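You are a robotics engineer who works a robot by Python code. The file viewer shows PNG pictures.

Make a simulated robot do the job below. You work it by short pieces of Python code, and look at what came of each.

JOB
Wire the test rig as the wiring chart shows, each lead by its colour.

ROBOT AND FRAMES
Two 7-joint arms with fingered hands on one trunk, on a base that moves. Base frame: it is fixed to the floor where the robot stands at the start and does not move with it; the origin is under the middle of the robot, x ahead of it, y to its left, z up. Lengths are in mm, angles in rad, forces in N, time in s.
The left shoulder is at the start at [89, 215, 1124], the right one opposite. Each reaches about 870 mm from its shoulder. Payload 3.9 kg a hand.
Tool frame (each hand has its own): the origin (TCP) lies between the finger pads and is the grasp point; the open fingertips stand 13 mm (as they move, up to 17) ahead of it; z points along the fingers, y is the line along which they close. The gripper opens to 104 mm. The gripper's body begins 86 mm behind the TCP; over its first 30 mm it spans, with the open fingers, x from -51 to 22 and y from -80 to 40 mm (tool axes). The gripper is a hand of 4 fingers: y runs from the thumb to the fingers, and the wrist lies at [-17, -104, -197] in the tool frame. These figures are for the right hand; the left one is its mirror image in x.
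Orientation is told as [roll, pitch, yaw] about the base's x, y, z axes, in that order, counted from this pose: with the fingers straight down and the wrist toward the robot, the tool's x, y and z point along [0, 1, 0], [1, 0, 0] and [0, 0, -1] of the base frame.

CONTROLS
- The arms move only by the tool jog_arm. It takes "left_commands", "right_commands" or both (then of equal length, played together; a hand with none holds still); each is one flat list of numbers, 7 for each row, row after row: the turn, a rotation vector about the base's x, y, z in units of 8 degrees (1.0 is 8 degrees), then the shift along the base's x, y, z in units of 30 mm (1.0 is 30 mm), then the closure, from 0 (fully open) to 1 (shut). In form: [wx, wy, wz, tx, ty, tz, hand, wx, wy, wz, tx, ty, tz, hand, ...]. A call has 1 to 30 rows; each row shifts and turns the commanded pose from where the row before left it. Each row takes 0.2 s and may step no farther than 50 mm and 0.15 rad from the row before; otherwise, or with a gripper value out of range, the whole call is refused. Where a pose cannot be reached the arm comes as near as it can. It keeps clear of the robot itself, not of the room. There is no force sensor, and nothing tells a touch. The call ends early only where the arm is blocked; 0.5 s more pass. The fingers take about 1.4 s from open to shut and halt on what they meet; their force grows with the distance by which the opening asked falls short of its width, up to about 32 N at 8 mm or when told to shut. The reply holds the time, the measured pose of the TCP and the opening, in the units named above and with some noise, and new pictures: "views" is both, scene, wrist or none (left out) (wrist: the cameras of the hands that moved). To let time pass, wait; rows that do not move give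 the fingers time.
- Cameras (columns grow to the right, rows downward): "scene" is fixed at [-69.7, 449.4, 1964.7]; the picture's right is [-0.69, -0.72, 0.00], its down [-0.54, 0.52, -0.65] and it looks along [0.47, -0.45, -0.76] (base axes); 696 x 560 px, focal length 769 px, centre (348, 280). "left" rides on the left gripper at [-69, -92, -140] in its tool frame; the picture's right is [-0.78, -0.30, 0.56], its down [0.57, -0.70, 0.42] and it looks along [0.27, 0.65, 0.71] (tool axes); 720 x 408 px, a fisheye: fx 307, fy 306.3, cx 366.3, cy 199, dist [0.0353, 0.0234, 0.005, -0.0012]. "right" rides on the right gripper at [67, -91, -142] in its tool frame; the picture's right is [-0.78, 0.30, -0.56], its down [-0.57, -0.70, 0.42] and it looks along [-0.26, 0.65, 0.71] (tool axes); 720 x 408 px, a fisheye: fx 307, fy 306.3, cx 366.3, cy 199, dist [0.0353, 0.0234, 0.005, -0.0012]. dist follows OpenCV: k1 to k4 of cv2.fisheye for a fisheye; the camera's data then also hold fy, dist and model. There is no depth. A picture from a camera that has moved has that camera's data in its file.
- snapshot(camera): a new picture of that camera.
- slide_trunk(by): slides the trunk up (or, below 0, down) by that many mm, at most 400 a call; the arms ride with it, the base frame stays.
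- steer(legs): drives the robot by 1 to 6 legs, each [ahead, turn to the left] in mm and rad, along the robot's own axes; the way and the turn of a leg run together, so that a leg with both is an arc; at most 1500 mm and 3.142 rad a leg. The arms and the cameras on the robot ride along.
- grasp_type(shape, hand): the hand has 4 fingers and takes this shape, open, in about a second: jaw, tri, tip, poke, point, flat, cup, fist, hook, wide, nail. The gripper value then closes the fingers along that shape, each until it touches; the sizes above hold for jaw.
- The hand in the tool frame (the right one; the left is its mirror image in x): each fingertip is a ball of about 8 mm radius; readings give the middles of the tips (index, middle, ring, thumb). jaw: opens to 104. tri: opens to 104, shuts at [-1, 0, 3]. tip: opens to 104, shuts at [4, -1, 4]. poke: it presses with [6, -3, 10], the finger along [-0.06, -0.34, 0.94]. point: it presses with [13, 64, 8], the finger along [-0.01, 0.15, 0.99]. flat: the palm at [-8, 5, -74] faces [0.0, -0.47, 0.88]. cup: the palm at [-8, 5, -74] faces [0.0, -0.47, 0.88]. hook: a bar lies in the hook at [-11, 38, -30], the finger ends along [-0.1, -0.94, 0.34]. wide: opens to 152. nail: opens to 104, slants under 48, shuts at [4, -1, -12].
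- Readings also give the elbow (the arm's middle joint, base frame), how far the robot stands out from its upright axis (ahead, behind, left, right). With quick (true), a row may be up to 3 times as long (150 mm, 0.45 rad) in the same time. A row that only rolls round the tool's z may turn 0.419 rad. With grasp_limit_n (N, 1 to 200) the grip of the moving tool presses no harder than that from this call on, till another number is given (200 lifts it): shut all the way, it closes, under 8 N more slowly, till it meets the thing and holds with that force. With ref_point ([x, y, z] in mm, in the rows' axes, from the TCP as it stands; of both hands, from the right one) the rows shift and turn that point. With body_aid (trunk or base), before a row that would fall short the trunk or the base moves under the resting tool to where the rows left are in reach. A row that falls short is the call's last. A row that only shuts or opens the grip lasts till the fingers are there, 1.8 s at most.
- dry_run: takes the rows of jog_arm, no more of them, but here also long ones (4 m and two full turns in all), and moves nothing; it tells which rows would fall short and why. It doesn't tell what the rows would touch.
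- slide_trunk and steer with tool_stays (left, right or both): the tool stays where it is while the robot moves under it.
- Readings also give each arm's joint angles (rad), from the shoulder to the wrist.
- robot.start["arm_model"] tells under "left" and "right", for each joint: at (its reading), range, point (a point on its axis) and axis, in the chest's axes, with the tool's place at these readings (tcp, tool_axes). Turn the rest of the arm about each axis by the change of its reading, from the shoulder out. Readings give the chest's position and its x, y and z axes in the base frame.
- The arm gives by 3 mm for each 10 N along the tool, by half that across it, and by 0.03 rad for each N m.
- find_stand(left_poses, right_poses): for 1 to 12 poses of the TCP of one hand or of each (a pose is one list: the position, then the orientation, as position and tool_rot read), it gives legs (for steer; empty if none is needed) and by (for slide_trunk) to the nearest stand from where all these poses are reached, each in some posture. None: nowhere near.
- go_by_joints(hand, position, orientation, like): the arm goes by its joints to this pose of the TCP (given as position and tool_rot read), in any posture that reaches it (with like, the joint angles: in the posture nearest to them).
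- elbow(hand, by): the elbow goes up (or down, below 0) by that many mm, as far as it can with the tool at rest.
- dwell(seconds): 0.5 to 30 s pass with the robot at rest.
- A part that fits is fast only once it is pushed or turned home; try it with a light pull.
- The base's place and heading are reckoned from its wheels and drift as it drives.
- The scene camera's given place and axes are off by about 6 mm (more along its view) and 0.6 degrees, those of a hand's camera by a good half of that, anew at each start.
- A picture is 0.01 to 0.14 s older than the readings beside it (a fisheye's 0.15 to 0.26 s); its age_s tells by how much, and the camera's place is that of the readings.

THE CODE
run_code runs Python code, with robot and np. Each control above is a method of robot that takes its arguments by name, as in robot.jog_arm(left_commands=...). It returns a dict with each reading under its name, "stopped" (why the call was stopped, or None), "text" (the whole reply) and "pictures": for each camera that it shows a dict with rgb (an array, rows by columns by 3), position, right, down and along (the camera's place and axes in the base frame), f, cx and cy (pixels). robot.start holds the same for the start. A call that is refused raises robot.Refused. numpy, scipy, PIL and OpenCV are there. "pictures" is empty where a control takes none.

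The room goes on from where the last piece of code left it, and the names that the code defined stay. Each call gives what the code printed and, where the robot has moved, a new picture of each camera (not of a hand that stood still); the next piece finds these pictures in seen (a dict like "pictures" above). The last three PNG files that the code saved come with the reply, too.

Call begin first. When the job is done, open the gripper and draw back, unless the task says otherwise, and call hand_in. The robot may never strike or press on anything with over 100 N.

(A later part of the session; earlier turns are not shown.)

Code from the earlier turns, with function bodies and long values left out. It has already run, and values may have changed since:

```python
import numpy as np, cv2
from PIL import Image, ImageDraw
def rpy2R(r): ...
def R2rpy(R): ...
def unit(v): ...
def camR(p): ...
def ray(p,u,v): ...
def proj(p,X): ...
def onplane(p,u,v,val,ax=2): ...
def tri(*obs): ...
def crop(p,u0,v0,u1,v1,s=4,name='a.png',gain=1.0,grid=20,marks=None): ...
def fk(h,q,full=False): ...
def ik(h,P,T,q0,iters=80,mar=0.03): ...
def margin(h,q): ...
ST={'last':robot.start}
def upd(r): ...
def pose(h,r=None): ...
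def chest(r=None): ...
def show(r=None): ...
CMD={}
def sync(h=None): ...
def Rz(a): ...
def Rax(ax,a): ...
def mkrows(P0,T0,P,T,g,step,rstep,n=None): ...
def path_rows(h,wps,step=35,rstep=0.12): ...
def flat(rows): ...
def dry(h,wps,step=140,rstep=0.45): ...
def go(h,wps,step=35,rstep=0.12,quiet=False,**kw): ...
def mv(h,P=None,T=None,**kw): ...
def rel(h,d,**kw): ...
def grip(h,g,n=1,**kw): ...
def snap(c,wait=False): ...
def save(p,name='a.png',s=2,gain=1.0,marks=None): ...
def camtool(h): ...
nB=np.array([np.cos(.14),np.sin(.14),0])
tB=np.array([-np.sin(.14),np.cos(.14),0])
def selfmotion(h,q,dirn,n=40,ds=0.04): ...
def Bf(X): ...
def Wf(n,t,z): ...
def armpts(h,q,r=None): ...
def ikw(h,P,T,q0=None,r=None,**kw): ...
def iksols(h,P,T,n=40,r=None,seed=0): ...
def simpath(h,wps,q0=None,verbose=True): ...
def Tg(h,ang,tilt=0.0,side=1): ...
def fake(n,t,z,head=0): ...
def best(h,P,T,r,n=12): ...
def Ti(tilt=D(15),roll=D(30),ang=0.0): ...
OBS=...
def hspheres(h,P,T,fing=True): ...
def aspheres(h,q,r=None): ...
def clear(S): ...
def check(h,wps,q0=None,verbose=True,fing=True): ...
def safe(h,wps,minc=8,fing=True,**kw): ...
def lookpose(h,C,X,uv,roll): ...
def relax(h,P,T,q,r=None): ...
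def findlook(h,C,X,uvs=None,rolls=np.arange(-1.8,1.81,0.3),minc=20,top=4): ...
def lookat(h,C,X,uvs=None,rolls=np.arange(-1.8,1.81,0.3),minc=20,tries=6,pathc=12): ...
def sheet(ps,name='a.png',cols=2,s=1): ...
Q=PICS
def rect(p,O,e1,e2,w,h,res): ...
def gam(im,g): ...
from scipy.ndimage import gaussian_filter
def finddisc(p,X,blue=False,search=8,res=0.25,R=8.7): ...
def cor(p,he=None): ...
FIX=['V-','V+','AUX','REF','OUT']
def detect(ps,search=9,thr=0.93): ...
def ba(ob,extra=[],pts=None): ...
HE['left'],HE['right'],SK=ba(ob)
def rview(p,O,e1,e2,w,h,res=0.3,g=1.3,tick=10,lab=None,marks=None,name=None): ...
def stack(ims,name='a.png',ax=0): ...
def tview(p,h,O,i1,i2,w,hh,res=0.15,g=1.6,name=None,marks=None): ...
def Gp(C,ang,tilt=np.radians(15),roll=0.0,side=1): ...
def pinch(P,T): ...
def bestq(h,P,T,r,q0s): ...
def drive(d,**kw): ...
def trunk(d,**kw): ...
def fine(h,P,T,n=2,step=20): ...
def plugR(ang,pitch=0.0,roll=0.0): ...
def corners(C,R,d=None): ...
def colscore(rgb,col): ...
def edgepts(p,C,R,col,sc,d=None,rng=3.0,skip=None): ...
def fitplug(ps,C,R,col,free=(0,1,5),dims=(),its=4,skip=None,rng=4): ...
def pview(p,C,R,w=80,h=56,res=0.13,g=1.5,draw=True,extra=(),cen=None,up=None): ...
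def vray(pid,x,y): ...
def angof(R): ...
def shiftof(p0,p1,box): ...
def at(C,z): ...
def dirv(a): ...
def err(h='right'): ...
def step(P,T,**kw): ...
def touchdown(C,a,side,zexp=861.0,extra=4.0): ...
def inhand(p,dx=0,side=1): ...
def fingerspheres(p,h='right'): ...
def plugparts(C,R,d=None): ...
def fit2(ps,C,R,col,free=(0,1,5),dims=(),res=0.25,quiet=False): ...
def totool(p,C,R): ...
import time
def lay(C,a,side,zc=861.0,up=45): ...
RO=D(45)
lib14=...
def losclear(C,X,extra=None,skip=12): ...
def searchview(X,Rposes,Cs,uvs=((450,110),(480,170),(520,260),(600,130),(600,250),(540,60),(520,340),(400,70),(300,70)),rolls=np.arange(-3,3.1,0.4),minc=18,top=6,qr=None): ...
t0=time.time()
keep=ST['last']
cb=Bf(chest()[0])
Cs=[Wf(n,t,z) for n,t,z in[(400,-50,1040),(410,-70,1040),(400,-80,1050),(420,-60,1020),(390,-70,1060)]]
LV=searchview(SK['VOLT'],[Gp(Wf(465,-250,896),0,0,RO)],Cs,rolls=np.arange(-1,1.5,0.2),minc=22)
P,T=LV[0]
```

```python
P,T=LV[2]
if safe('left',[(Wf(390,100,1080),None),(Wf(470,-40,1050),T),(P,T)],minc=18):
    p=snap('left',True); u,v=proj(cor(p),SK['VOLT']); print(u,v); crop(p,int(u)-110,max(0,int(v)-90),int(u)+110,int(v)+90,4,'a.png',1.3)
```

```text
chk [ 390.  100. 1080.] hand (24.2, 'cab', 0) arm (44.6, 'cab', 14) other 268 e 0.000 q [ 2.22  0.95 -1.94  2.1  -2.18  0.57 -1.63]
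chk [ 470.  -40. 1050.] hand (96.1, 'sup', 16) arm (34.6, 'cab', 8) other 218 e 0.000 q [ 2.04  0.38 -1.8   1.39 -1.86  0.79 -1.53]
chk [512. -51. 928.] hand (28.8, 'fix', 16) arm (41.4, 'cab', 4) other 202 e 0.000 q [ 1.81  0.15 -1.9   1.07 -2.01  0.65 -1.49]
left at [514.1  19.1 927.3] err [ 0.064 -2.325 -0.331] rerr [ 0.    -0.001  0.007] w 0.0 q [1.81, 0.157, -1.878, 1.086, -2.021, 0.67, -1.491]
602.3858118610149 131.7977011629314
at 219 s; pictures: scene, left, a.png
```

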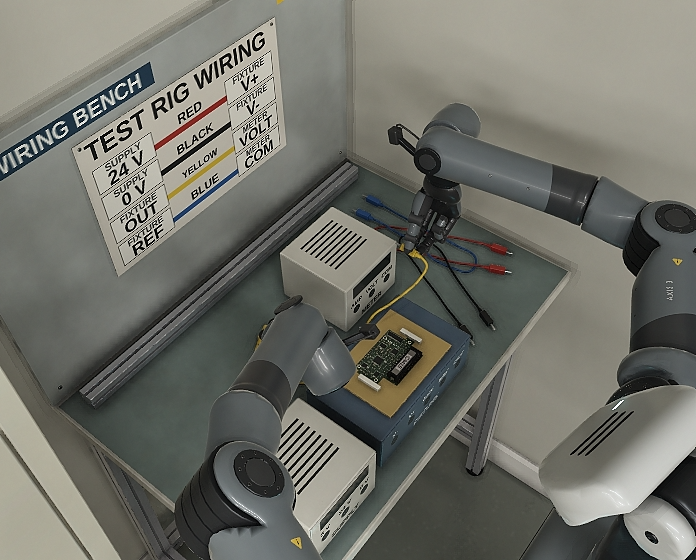

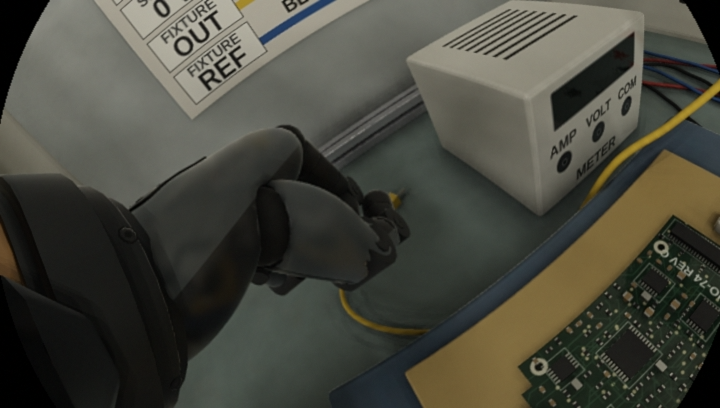

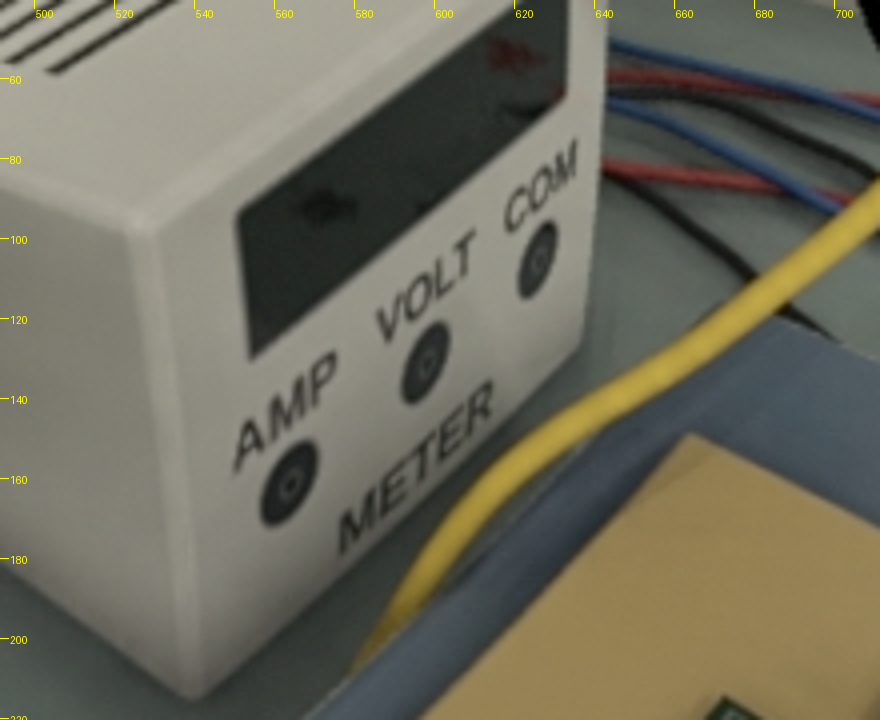

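```python
pl0=p; pr0=snap('right')
for k in('AMP','VOLT','COM'): d=finddisc(cor(pl0),SK[k],search=12); print(k,d and (Bf(d[2]),d[1]))
rview(cor(pr0),Wf(540,-255,963),-tB,-nB,220,250,0.25,lab=(-1,-1),name='a.png',tick=10)
```

```text
AMP (array([ 500.852, -200.045,  899.055]), 0.9894909262657166)
VOLT (array([ 501.18 , -243.416,  898.837]), 0.9874159097671509)
COM (array([ 502.822, -289.667,  896.895]), 0.9863969683647156)
at 219 s; pictures: a.png
```

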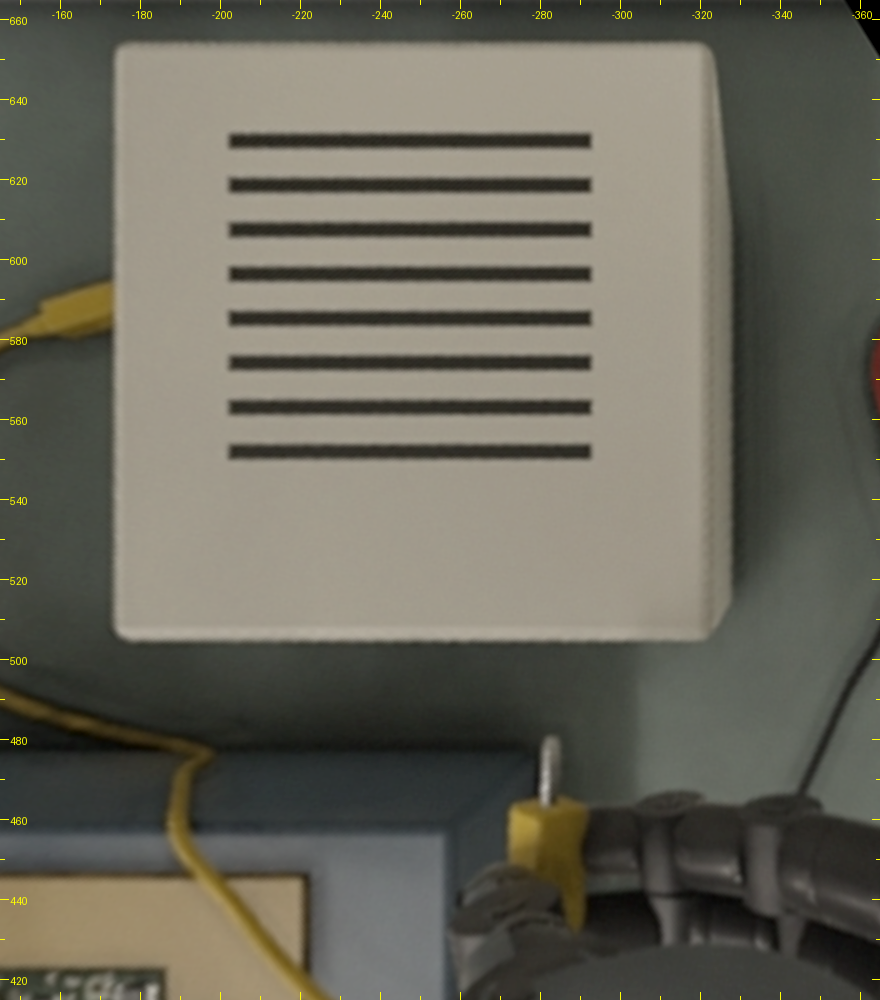

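```python
import copy
SK0=copy.deepcopy(SK); OBS0=copy.deepcopy(OBS)
for k in('AMP','VOLT','COM'): SK0[k]=Wf(502,{'AMP':-205.4,'VOLT':-250.3,'COM':-295.2}[k],892.7)
def setshift(d):
    d=np.array(d,float); ST['shift']=d
    for k in SK0: SK[k]=SK0[k]+Wf(*d)
    for k in OBS0:
        dd=d*[1,1,0] if k=='bench' else d
        OBS[k]=(list(np.array(OBS0[k][0])+dd),list(np.array(OBS0[k][1])+dd))
setshift([3,2.5,-1])
assert safe('right',[Gp(Wf(463,-290,940),0,0,RO),Gp(Wf(466,-275,897),0,0,RO)],minc=8,step=12)
pr=snap('right',True); pl=snap('left')
stack([pview(q,*inhand(q,1.8,1),w=90,h=80,res=0.15,g=1.5,cen=inhand(q,18,1)[0],extra=[SK['VOLT']]) for q in(pr,pl)],'a.png',1)
```

```text
chk [ 464. -292.  942.] hand (22.6, 'met', 18) arm (150.9, 'met', 14) other 201 e 0.000 q [ 0.72  1.39 -0.78  1.43  1.65 -1.45  1.73]
chk [ 467. -277.  899.] hand (16.9, 'met', 17) arm (107.4, 'met', 14) other 185 e 0.000 q [ 0.69  1.32 -0.81  1.42  1.6  -1.38  1.75]
right at [ 500.3 -209.4  897.3] err [-0.732  0.067 -2.033] rerr [ 0.002  0.005 -0.008] w 5.8 q [0.679, 1.319, -0.792, 1.424, 1.595, -1.386, 1.758]
at 222 s; pictures: scene, right, a.png
```

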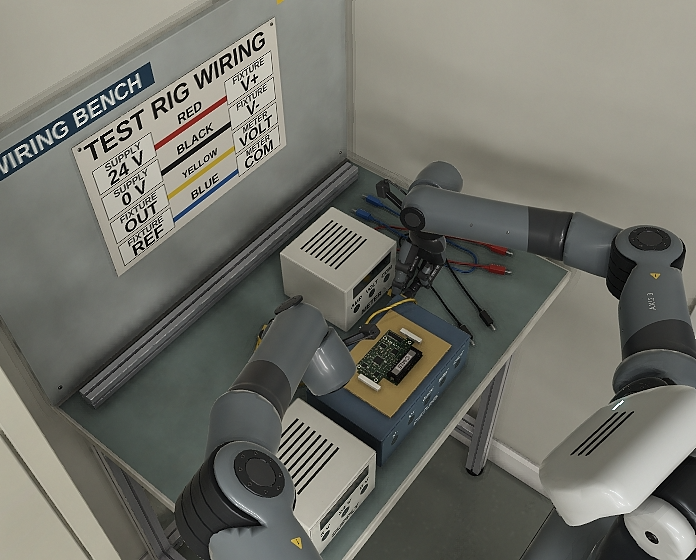

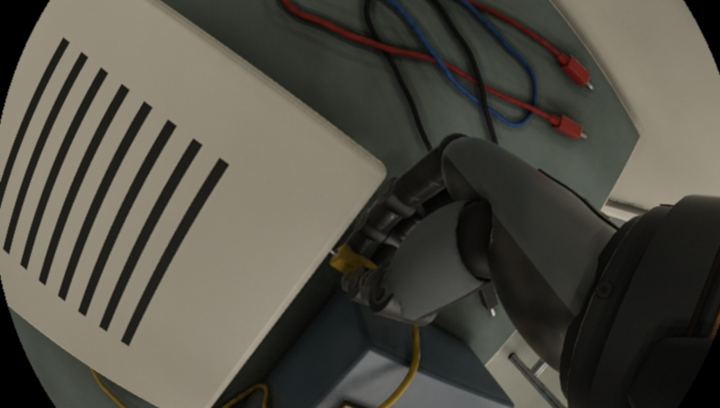

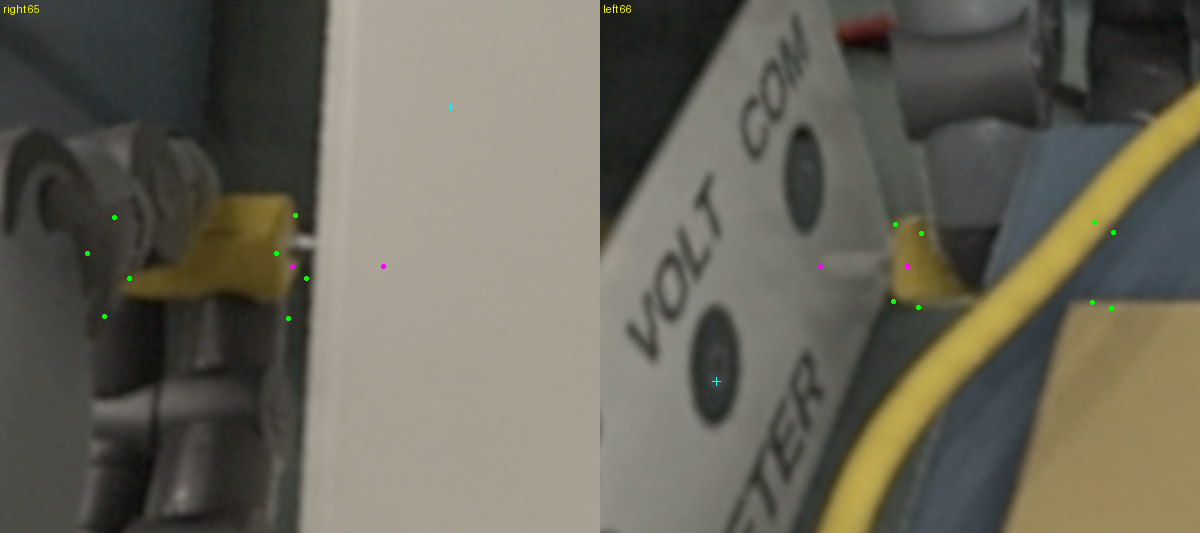

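```python
def enh(im,lo=2,hi=98):
    a=np.array(im).astype(np.float32); l,h=np.percentile(a.mean(2),[lo,hi]); return Image.fromarray(np.clip((a-l)/(h-l)*255,0,255).astype(np.uint8))
def ticks(im,st=50):
    d=ImageDraw.Draw(im); W,H=im.size
    for x in range(st,W,st): d.line([x,H-7,x,H],fill=(255,0,0)); d.text((x-8,H-18),str(x),fill=(255,0,0))
    for y in range(st,H,st): d.line([0,y,7,y],fill=(255,0,0)); d.text((9,y-5),str(y),fill=(255,0,0))
    return im
def zoom(p,C,R,cen,w=40,h=40,res=0.08): return ticks(enh(pview(p,C,R,w=w,h=h,res=res,g=1.2,cen=cen,draw=False)))
stack([zoom(pr0,*inhand(pr0,1.8,1),inhand(pr0,22,1)[0]),zoom(pl,*inhand(pl,1.8,1),(inhand(pl,22,1)[0]+SK['VOLT'])/2,w=50,h=40)],'a.png',1)
def vents(p,k='VOLT',res=0.25):
    """middle, length and place of the first vent slots of the meter, on the plane of its top"""
    O=SK[k]+np.array([0,0,72.])+nB*62; im=rect(cor(p),O,-tB,-nB,120,44,res).astype(np.float32).mean(2)
    bg=np.percentile(im,70); dk=np.clip((bg-im)/(bg-np.percentile(im,3)),0,1); H,W=im.shape
    lab,n=__import__('scipy.ndimage',fromlist=['x']).label(dk>0.5); out=[]
    for i in range(1,n+1):
        yy,xx=np.nonzero(lab==i)
        if xx.max()-xx.min()<70/res or yy.min()==0 or yy.max()==H-1 or xx.min()==0 or xx.max()==W-1: continue
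        c=O-tB*(xx.mean()-(W-1)/2)*res-nB*(yy.mean()-(H-1)/2)*res; sl=np.polyfit(xx,yy,1)[0]
        out.append([*Bf(c)[:2],np.sqrt(12)*xx.std()*res,np.degrees(sl)])
    return np.array(out)
print(vents(pr0),vents(pr),Bf(pr['position']))
```

```text
[[ 585.184 -248.139   90.189    0.033]
 [ 574.103 -248.187   90.035   -0.035]
 [ 563.028 -248.069   90.06    -0.031]
 [ 551.972 -248.019   90.466    0.021]] [[ 575.749 -246.878   92.094    0.002]
 [ 564.499 -246.914   92.169   -0.001]
 [ 553.248 -246.957   92.177   -0.005]] [ 532.906 -313.935 1063.2  ]
at 222 s; pictures: a.png
```

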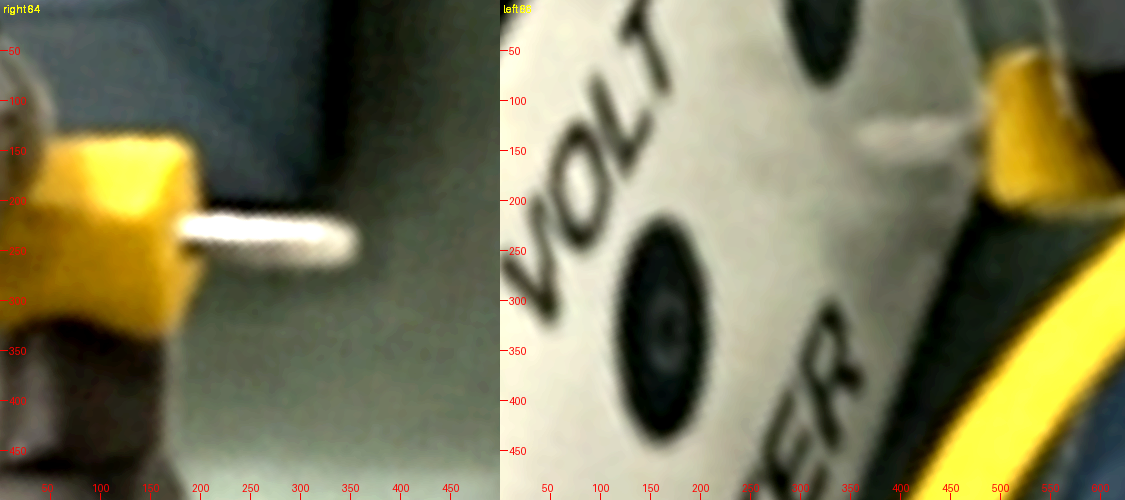

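```python
def toolray(pid,x,y):
    p,u,v=vray(pid,x,y); o,d=ray(p,u,v); P,T=p['right_pose']; return o,d,p
def relray(p0,o,d,p1):
    """carry a ray fixed to the right camera from picture p0 to p1"""
    a,b=cor(p0),cor(p1); R=camR(b)@camR(a).T; return b['position'],R@d
def solve_d(rays):
    A=np.zeros((3,3)); b=np.zeros(3)
    for (o,d),S in rays: M=np.eye(3)-np.outer(d,d); A+=M; b+=M@(o-S)
    x=np.linalg.solve(A,b); return x,[round(float(np.linalg.norm((np.eye(3)-np.outer(d,d))@(x+S-o))),2) for (o,d),S in rays]
def sockR(p,k='VOLT',L=89.5):
    v=vents(p); c=Bf(cor(p)['position']); s=L/v[:,2].mean(); z0=SK['VOLT'][2]+72
    n=c[0]+(v[:,0].min()-c[0])*s; t=c[1]+(v[:,1].mean()-c[1])*s; z=c[2]+(z0-c[2])*s
    return Wf(n-47,t+{'VOLT':0,'COM':-44.9}[k],z-72)
def sockL(p,k,uv=None):
    p=cor(p)
    if uv is None: uv=finddisc(p,SK[k],k in FIX,10)[0]
    o,d=ray(p,*uv); return o+d*((SK[k]-o)@d)
oT,dT,_=toolray(64,360,242); oB,dB,_=toolray(64,178,236)
SR=sockR(pr); SL=sockL(pl,'VOLT',vray(66,161,329)[1:]); print(Bf(SR),Bf(SL),Bf(sockL(pl,'VOLT')))
dt,e=solve_d([(relray(pr0,oT,dT,pr),SR),(ray(*vray(66,352,139)),SL)]); print('tip',Bf(dt),e)
db,e=solve_d([(relray(pr0,oB,dB,pr),SR),(ray(*vray(66,505,134)),SL)]); print('base',Bf(db),e,Bf(unit(dt-db)))
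Pm,Tm=pr['right_pose']; print('tip in tool',Tm.T@(SR+dt-Pm))
```

```text
[ 505.734 -248.897  894.605] [ 505.311 -249.336  893.575] [ 505.071 -249.259  893.324]
tip [ -9.409 -22.209   0.614] [0.31, 0.31]
base [-23.584 -21.605   1.633] [0.23, 0.23] [ 0.997 -0.042 -0.072]
tip in tool [30.108 -2.892  6.163]
at 222 s; pictures: none, as the robot has not moved
```

```python
TIP=np.array([30.1,-2.9,6.2])
def adjust(d,Rw=np.eye(3),st=6):
    Pc,Tc=CMD['right']; tip=Pc+Tc@TIP; T=Rw@Tc; return step(tip+np.array(d,float)-T@TIP,T,st=st)
def align(a,b): ax=np.cross(a,b); return Rax(ax,np.arcsin(np.linalg.norm(ax)))
adjust(Wf(4.5,0,0),align(unit(Wf(1,-0.04,-0.055)),nB))
adjust(Wf(0,22.2,-0.6))
pr=snap('right',True); pl=snap('left'); print(pl['id'],Bf(err()))
SR=sockR(pr); SL=sockL(pl,'VOLT'); print(Bf(SR),Bf(SL))
stack([pview(pr,*inhand(pr,1.8,1),w=70,h=70,res=0.14,g=1.5,cen=inhand(pr,10,1)[0],draw=False),zoom(pl,*inhand(pl,1.8,1),SL-10*nB,w=50,h=40)],'a.png',1)
```

```text
68 [-2.242 -0.476 -1.985]
[ 506.371 -249.95   893.662] [ 504.881 -248.538  892.413]
at 226 s; pictures: scene, right, a.png
```

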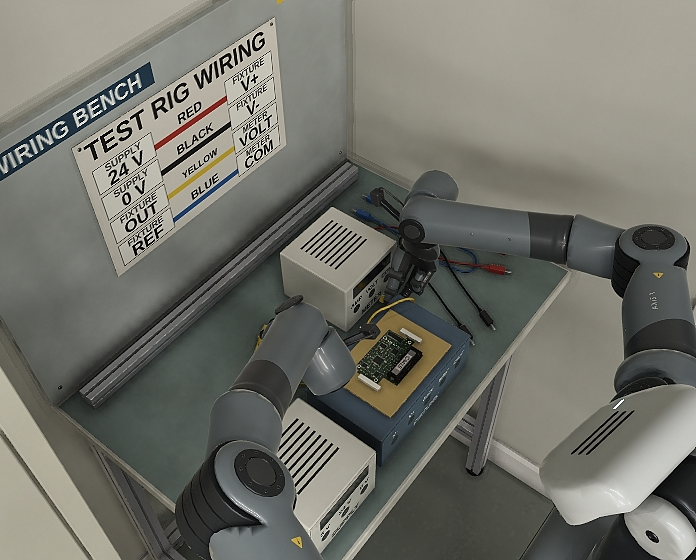

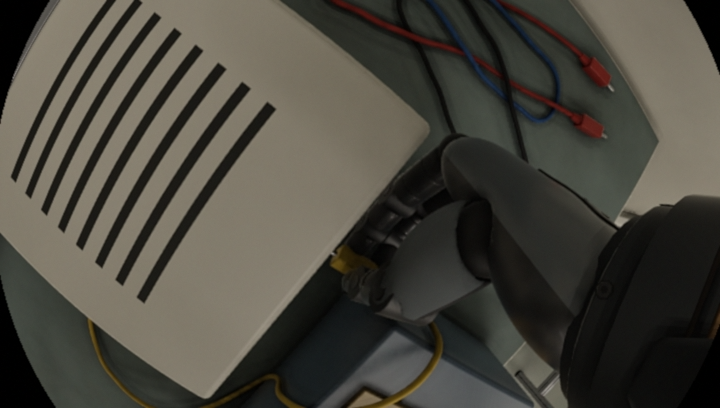

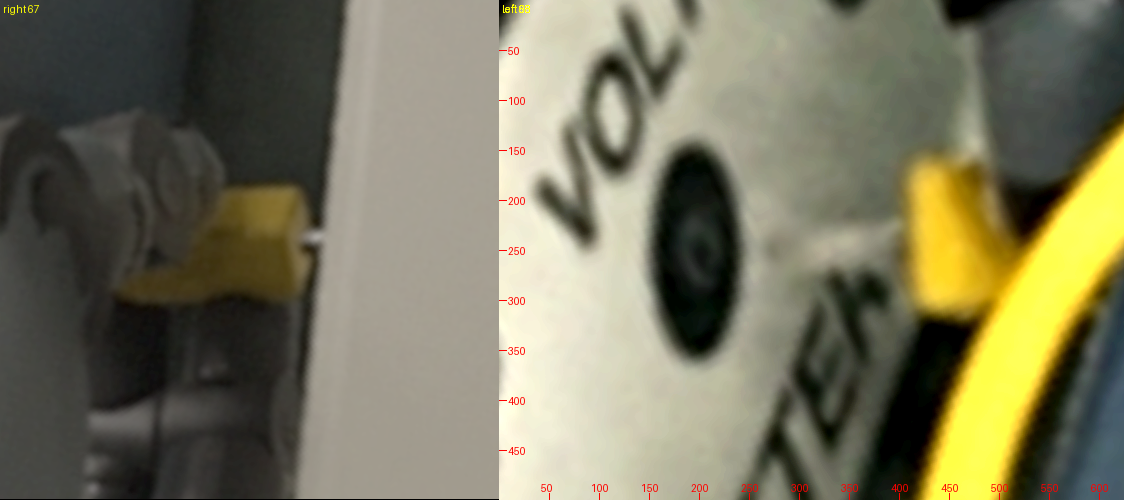

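```python
dt,e=solve_d([(relray(pr0,oT,dT,pr),SR),(ray(*vray(68,268,248)),SL)]); print('tip',Bf(dt),e)
db,e=solve_d([(relray(pr0,oB,dB,pr),SR),(ray(*vray(68,425,239)),SL)]); print('base',Bf(db),e,Bf(unit(dt-db)))
print(vents(pr))
```

```text
tip [-5.428 -1.277 -0.9  ] [0.01, 0.01]
base [-19.643  -1.503  -0.108] [0.46, 0.46] [ 0.998  0.016 -0.056]
[[ 576.19  -249.608   91.364   -0.114]
 [ 564.983 -249.205   91.077   -0.067]
 [ 553.791 -248.426   91.325   -0.095]]
at 226 s; pictures: none, as the robot has not moved
```

```python
def vents(p,k='VOLT',res=0.2,dn=62,z=72.,show=None):
    O=SK[k]+np.array([0,0,z])+nB*dn; rgb=rect(cor(p),O,-tB,-nB,116,44,res); im=rgb.astype(np.float32).mean(2); H,W=im.shape
    if show: Image.fromarray(gam(rgb,1.3)).save(show)
    prof=gaussian_filter(im[:,W//2-100:W//2+100].mean(1),3); mid=(np.percentile(prof,80)+prof.min())/2; out=[]
    cr=np.nonzero((prof[:-1]>mid)!=(prof[1:]>mid))[0]
    for a,b in zip(cr[:-1],cr[1:]):
        if prof[(a+b)//2]>mid: continue
        y=(a+b+1)/2; row=im[int(y)-3:int(y)+4].mean(0); ends=[]
        for sl in(slice(15,130),slice(W-130,W-15)):
            g=np.abs(np.gradient(gaussian_filter(row,2)))[sl]; w=np.maximum(g-0.4*g.max(),0); ends.append((w*np.arange(W)[sl]).sum()/w.sum())
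        c=O-tB*(np.mean(ends)-(W-1)/2)*res-nB*(y-(H-1)/2)*res; out.append([*Bf(c)[:2],(ends[1]-ends[0])*res])
    return np.array(out)
print(vents(pr0)); print(vents(Q[65])); print(vents(pr,show='a.png'))
pr=snap('right',True); print(vents(pr))
```

```text
[[ 585.2   -247.818   90.269]
 [ 574.1   -247.871   90.139]
 [ 563.    -247.821   90.206]
 [ 552.    -247.811   90.275]]
[[ 575.8   -246.876   92.13 ]
 [ 564.5   -246.88    92.153]
 [ 553.2   -246.879   92.207]]
[[ 576.2   -248.92    91.5  ]
 [ 565.    -248.923   91.512]
 [ 553.8   -248.957   91.571]]
[[ 576.2   -248.981   91.383]
 [ 565.    -248.979   91.395]
 [ 553.8   -248.989   91.456]]
at 227 s; pictures: scene, a.png
```

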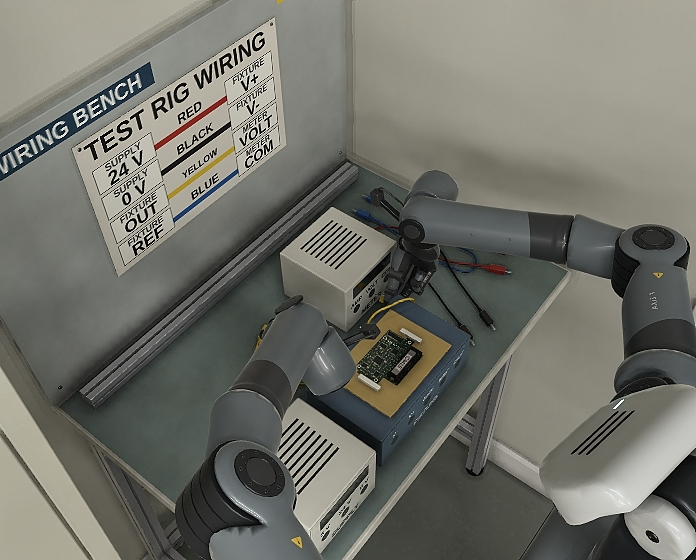

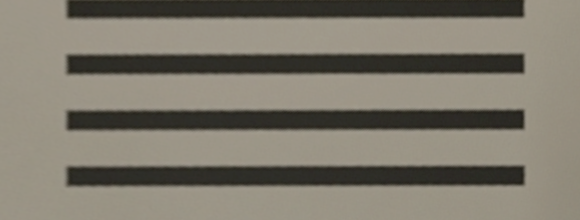

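```python
def handrel(p):
    """pin tip (as fixed in the hand) relative to the socket, from the vents"""
    Pm,Tm=p['right_pose']; c=cor(p); tipc=ST['tipc']; return Bf(c['position']+camR(c)@tipc-sockR(p))
SR=sockR(pr); dt,e=solve_d([(relray(pr0,oT,dT,pr),SR),(ray(*vray(68,268,248)),SL)]); print(Bf(dt),e)
ST['tipc']=camR(cor(pr)).T@(SR+dt-cor(pr)['position'])
adjust(Wf(0,1.2,0.8)); ims=[]
for i,dn in enumerate((0,3,2,1.5,1.5)):
    if dn: adjust(Wf(dn,0,0))
    pr=snap('right',True); print(dn,'rel',handrel(pr).round(2),'err',Bf(err()).round(1),ST['last']['right_fingertips'])
    if i in(1,3,4): pl=snap('left'); ims.append(zoom(pl,*inhand(pl,1.8,1),SL-8*nB,w=36,h=32))
stack(ims,'a.png',1)
```

```text
[-5.334 -1.309 -0.963] [0.07, 0.07]
0 rel [-5.28 -0.68 -0.29] err [-1.6 -1.  -2.2] [[7.9, 9.7, 3.7], [-11.3, 9.8, 4.1], [-30.0, -3.8, -63.9], [-1.3, -13.6, 2.2]]
3 rel [-2.13  0.39 -0.2 ] err [-2.6 -0.5 -0.2] [[7.9, 9.7, 3.7], [-11.3, 9.8, 4.1], [-30.0, -3.8, -63.9], [-1.3, -13.6, 2.2]]
2 rel [0.23 2.22 0.22] err [-1.1  0.5 -1.1] [[7.9, 9.7, 3.7], [-11.3, 9.8, 4.1], [-30.0, -3.8, -63.9], [0.4, -13.4, 3.3]]
1.5 rel [ 0.74  1.53 -0.12] err [-2.   0.3 -1.5] [[7.9, 9.7, 3.7], [-11.3, 9.8, 4.1], [-30.0, -3.8, -63.9], [0.4, -13.4, 3.3]]
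1.5 rel [ 1.16  1.2  -0.35] err [-3.1  0.1 -1.7] [[8.0, 9.4, 4.4], [-11.3, 9.8, 4.1], [-30.0, -3.8, -63.9], [0.4, -13.4, 3.3]]
at 232 s; pictures: scene, right, a.png
```

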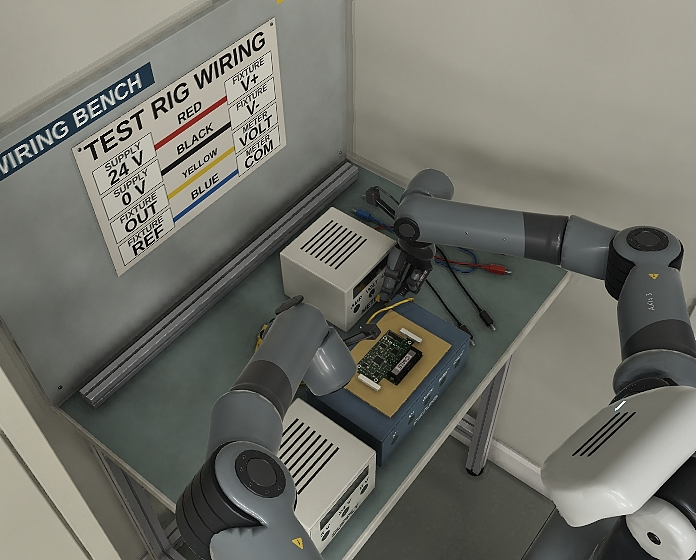

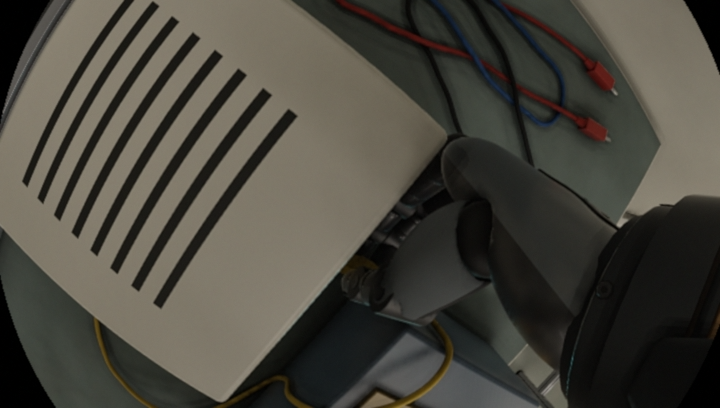

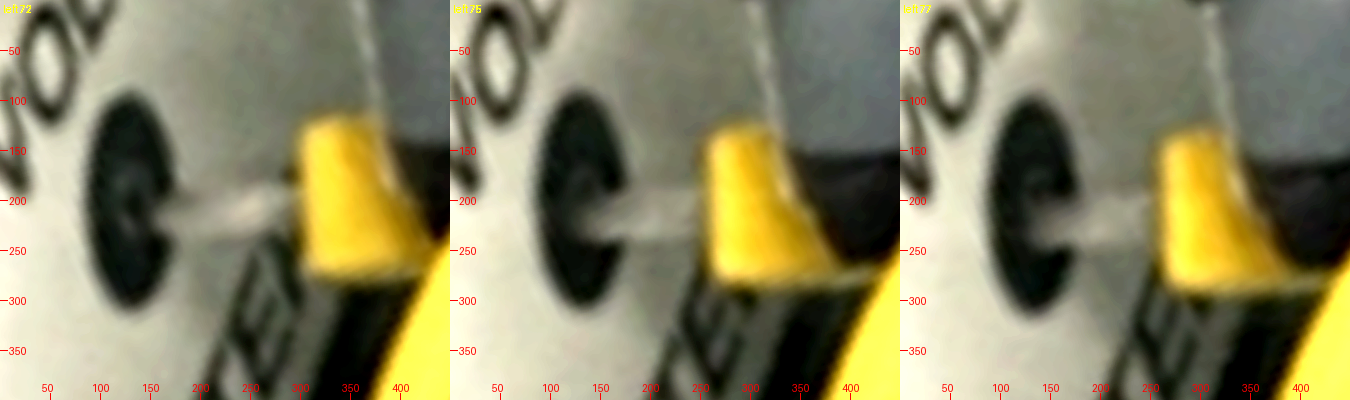

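```python
def servo(goal,n=6,tol=0.35,gain=0.7,fn=None):
    fn=fn or (lambda: handrel(snap('right',True)))
    for i in range(n):
        r=fn(); e=np.array(goal)-r; print('  rel',r.round(2))
        if np.abs(e[1:]).max()<tol and abs(e[0])<0.8: return r
        adjust(Wf(*np.clip(gain*e,-3,3)))
    return fn()
adjust(Wf(-3,0,0)); servo([-0.6,0,0.4]); ims=[]
for i,dn in enumerate((0,1.5,1.5,1.5)):
    if dn: adjust(Wf(dn,0,0))
    pr=snap('right',True); print(dn,'rel',handrel(pr).round(2),'err',Bf(err()).round(1))
    if i in(0,2,3): pl=snap('left'); ims.append(zoom(pl,*inhand(pl,1.8,1),SL-8*nB,w=36,h=32))
stack(ims,'a.png',1)
```

```text
rel [0.46 2.01 0.11]
  rel [ 0.48  0.26 -0.12]
  rel [-0.77 -0.01  0.42]
0 rel [-0.76  0.03  0.42] err [-0.4  0.9 -0.7]
1.5 rel [0.2  0.22 0.87] err [-2.1  1.9 -1. ]
1.5 rel [ 1.99 -0.46  0.67] err [ 0.8  0.5 -0.9]
1.5 rel [ 2.85 -0.41  0.48] err [-1.8  0.9 -0.8]
at 239 s; pictures: scene, a.png
```

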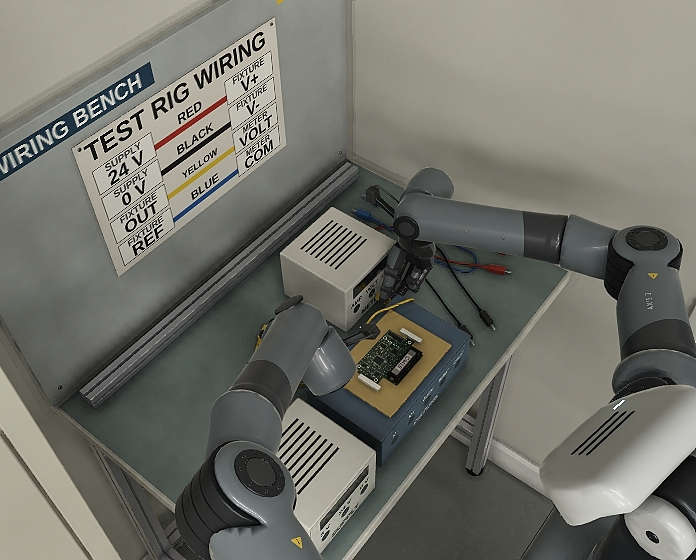

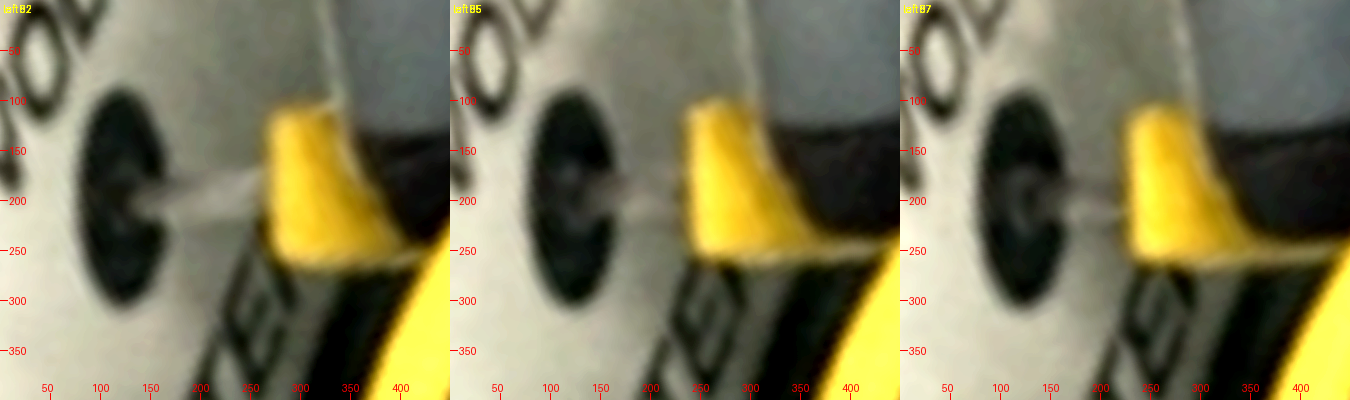

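```python
VR=inhand(pl,1.8,1)[1].copy()
def gapL(pl,col,S=None):
    """how far the body's front edge stands from the socket, along the plug's axis, in a fixed left view"""
    S=SL if S is None else S; p=cor(pl); d=unit(S-p['position']); e1=unit(-nB+d*(d@nB)); e2=np.cross(d,e1); k=-nB@e1
    sc=colscore(rect(p,S+e1*10,e1,e2,50,6,0.1),col).mean(0); i=np.nonzero(sc>0.5*(np.percentile(sc,97)+sc[:30].mean()))[0][0]
    return ((i-249.5)*0.1+10)/k
print('ref',[round(gapL(Q[i],'yellow'),1) for i in(75,77,82,85,87)])
ims=[]
for i in range(5):
    adjust(Wf(1.5,0,0)); pr=snap('right',True); pl=snap('left'); print('rel',handrel(pr).round(2),'err',Bf(err()).round(1),'gap %.1f'%gapL(pl,'yellow'),ST['last']['right_fingertips'])
    if i in(0,2,4): ims.append(zoom(pl,*inhand(pl,1.8,1),SL-8*nB,w=36,h=32))
stack(ims,'a.png',1)
```

```text
ref [np.float64(11.0), np.float64(11.2), np.float64(11.8), np.float64(9.2), np.float64(8.1)]
rel [ 4.2  -0.69  0.63] err [-1.8 -0.1 -0.9] gap 7.1 [[8.4, 10.4, 4.0], [-11.2, 9.9, 4.1], [-30.0, -3.8, -63.9], [0.0, -13.0, 1.8]]
rel [ 4.86 -0.49  0.85] err [-2.3 -0.1 -0.2] gap 6.6 [[8.4, 10.4, 4.0], [-11.2, 9.9, 4.1], [-30.0, -3.8, -63.9], [0.0, -13.0, 1.8]]
rel [ 5.73 -0.77  0.53] err [-3.6 -0.  -0.3] gap 6.0 [[8.4, 10.4, 4.0], [-11.2, 9.9, 4.1], [-30.0, -3.8, -63.9], [0.0, -13.0, 1.8]]
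rel [ 7.45 -0.97  0.78] err [-3.3  0.2 -0.7] gap 4.2 [[8.4, 10.4, 4.0], [-11.2, 9.9, 4.1], [-30.0, -3.8, -63.9], [0.0, -13.0, 1.8]]
rel [ 8.18 -0.79  0.39] err [-3.8 -0.2 -2.4] gap 3.1 [[8.4, 10.4, 4.0], [-11.2, 9.9, 4.1], [-30.0, -3.8, -63.9], [0.0, -13.0, 1.8]]
at 244 s; pictures: scene, right, a.png
```

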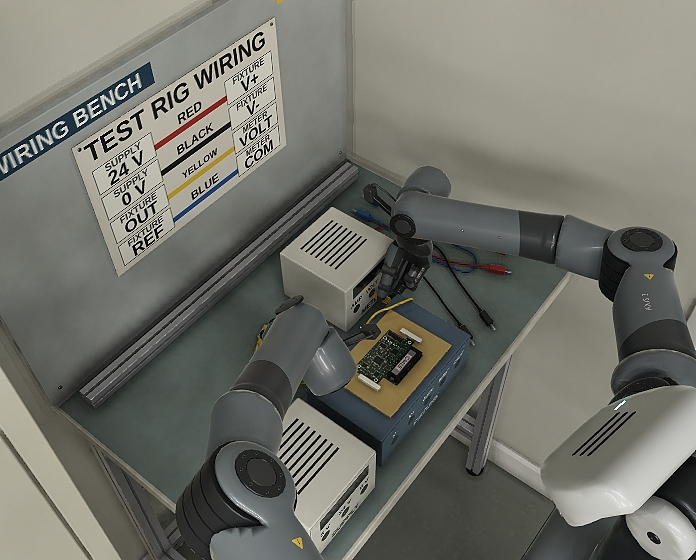

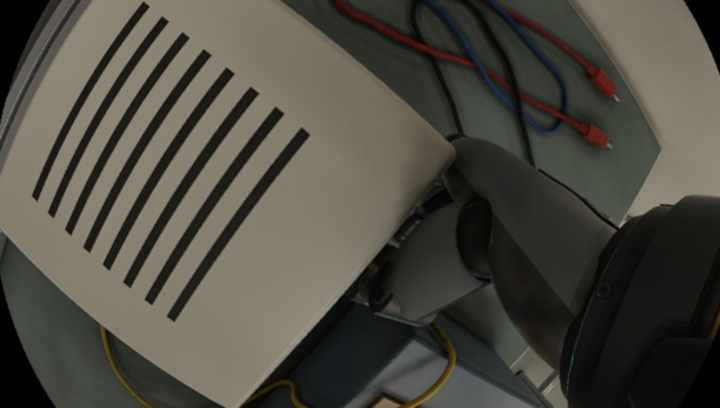

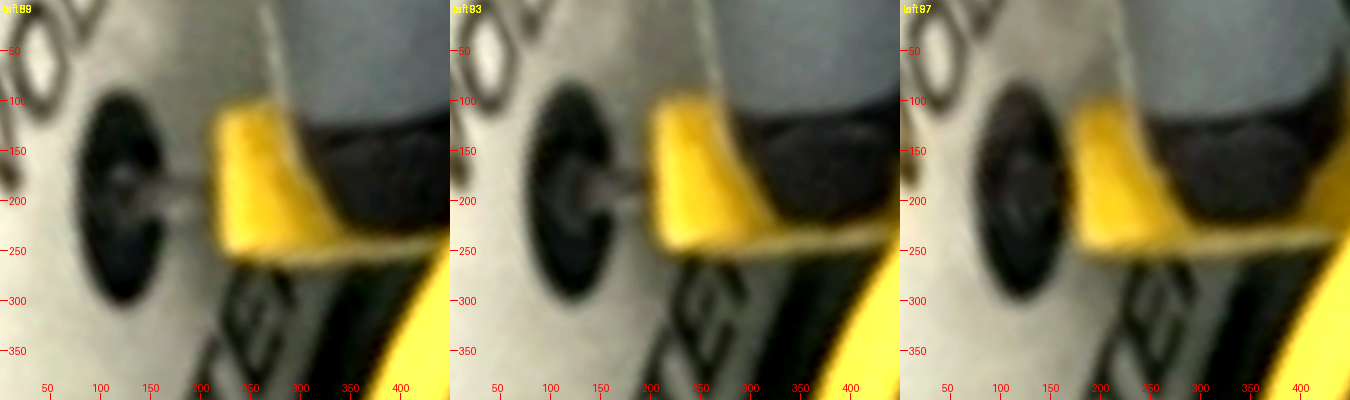

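```python
adjust(Wf(-2.5,0,0)); grip('right',1.0,grasp_limit_n=3); grip('right',0.80,grasp_limit_n=200)
pl=snap('left',True); print('gap',gapL(pl,'yellow')); ims=[zoom(pl,*inhand(pl,1.8,1),SL-16*nB,w=56,h=44,res=0.125)]
Tc=CMD['right'][1]; adjust(Wf(-7,0,0)+Tc[:,2]*2.5+Tc[:,1]*-1.5)
pr=snap('right',True); pl=snap('left'); print('rel',handrel(pr).round(2),'gap',gapL(pl,'yellow'))
ims+=[zoom(pl,*inhand(pl,1.8,1),SL-16*nB,w=56,h=44,res=0.125),pview(pr,*inhand(pr,1.8,1),w=56,h=44,res=0.125,g=1.8,draw=False)]
stack(ims,'a.png',1)
```

```text
right grip 1.0 w 6.0 tips [[8.4, 10.4, 4.0], [-11.2, 9.6, 3.7], [-30.0, -3.8, -63.9], [0.4, -14.4, 3.0]]
right grip 0.8 w 21.4 tips [[8.4, 19.3, 3.9], [-10.3, 17.7, 4.0], [-29.5, -7.3, -56.1], [0.2, -20.3, 3.6]]
gap 3.7971693695517414
rel [1.4  2.89 0.09] gap 3.357484298340808
at 248 s; pictures: scene, right, a.png
```

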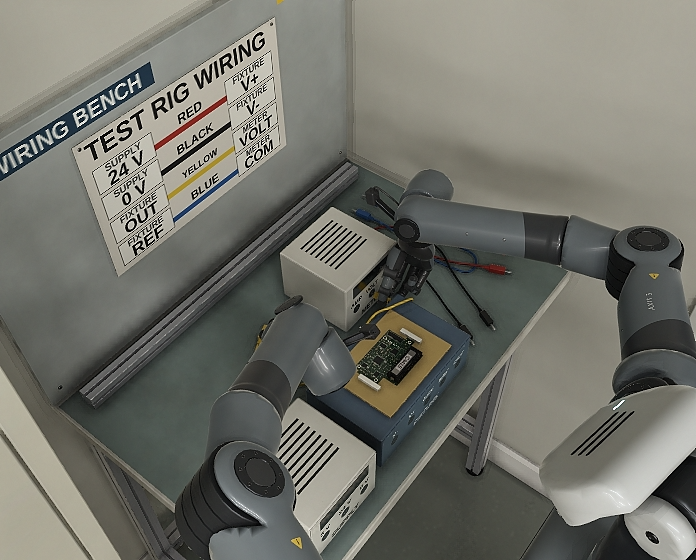

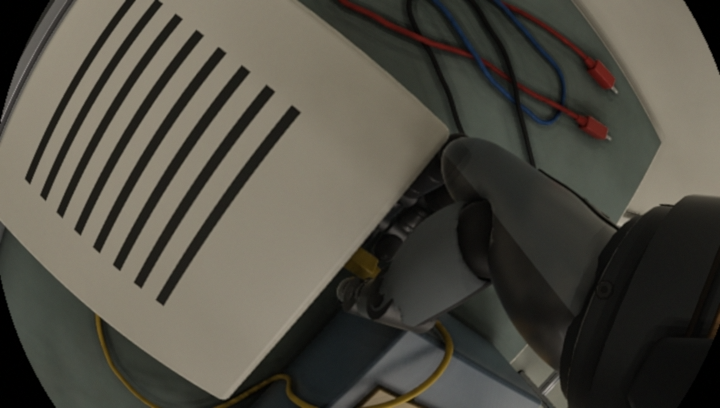

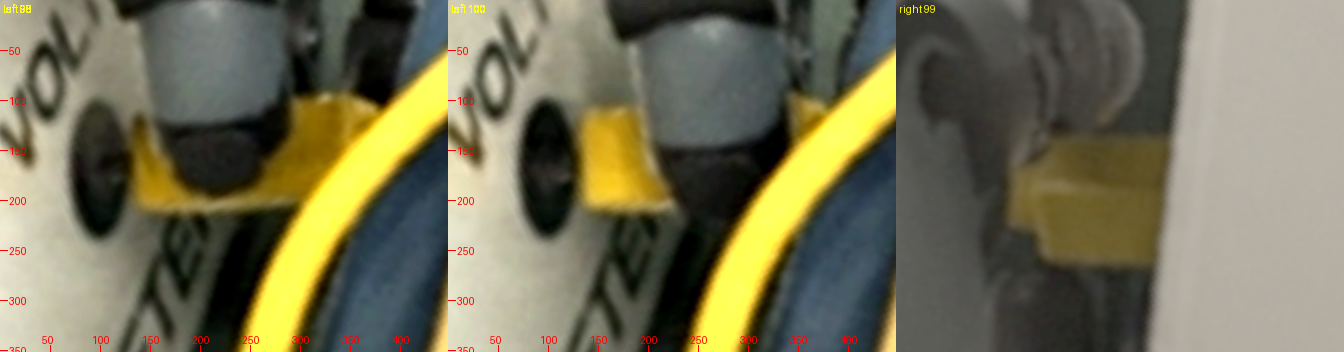

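```python
adjust(Wf(-2,-0.8,0)); print(handrel(snap('right',True)))
grip('right',1.0,n=2,grasp_limit_n=5); grip('right',1.0,n=2,grasp_limit_n=18)
ims=[]
for i in range(7):
    if i: adjust(Wf(1.7,0,0))
    pr=snap('right',True); pl=snap('left'); print('rel',handrel(pr).round(2),'err',Bf(err()).round(1),'gap %.1f'%gapL(pl,'yellow'),ST['last']['right_fingertips'])
    if i in(0,3,6): ims.append(zoom(pl,*inhand(pl,1.8,1),SL-16*nB,w=56,h=44,res=0.125))
stack(ims,'a.png',1)
```

```text
[-1.17   2.481  0.712]
right grip 1.0 w 4.9 tips [[8.2, 11.8, 5.0], [-11.2, 8.9, 4.3], [-29.5, -7.5, -57.4], [0.6, -12.5, 3.2]]
right grip 1.0 w 3.8 tips [[8.5, 10.9, 3.7], [-11.1, 8.8, 4.2], [-29.8, -5.1, -63.5], [-0.2, -12.0, 2.5]]
rel [-1.12  1.78  0.26] err [-1.3  0.3 -0.5] gap 2.8 [[8.8, 10.2, 5.8], [-10.8, 6.9, 4.0], [-29.9, -4.9, -63.9], [-0.2, -12.0, 2.5]]
rel [-0.58  0.92  0.05] err [-2.1 -0.1 -1.8] gap 2.9 [[8.8, 10.2, 5.8], [-11.2, 8.4, 3.7], [-29.9, -4.9, -63.9], [-1.1, -12.1, 3.3]]
rel [-0.15  1.25 -0.37] err [-3.5 -0.3 -1.5] gap 2.5 [[8.8, 10.2, 5.8], [-11.2, 8.4, 3.7], [-29.9, -4.9, -63.9], [-1.1, -12.1, 3.3]]
rel [ 1.18  1.41 -0.42] err [-4.   0.1 -1.3] gap 1.0 [[8.8, 10.2, 5.8], [-11.2, 8.4, 3.7], [-29.9, -4.9, -63.9], [-1.1, -12.1, 3.3]]
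rel [ 1.9   1.46 -0.51] err [-4.5  0.3 -1.3] gap 0.8 [[8.8, 10.2, 5.8], [-11.2, 8.4, 3.7], [-29.9, -4.9, -63.9], [-1.1, -12.1, 3.3]]
rel [ 2.91  0.97 -1.45] err [-5.8 -0.4 -3.4] gap 0.4 [[8.8, 10.2, 5.8], [-11.2, 8.4, 3.7], [-29.9, -4.9, -63.9], [-1.8, -12.9, 3.0]]
rel [ 3.24  0.76 -1.52] err [-7.1 -1.2 -2.5] gap -0.2 [[8.8, 10.2, 5.8], [-11.2, 8.4, 3.7], [-29.9, -4.9, -63.9], [-1.8, -12.9, 3.0]]
at 258 s; pictures: scene, right, a.png
```

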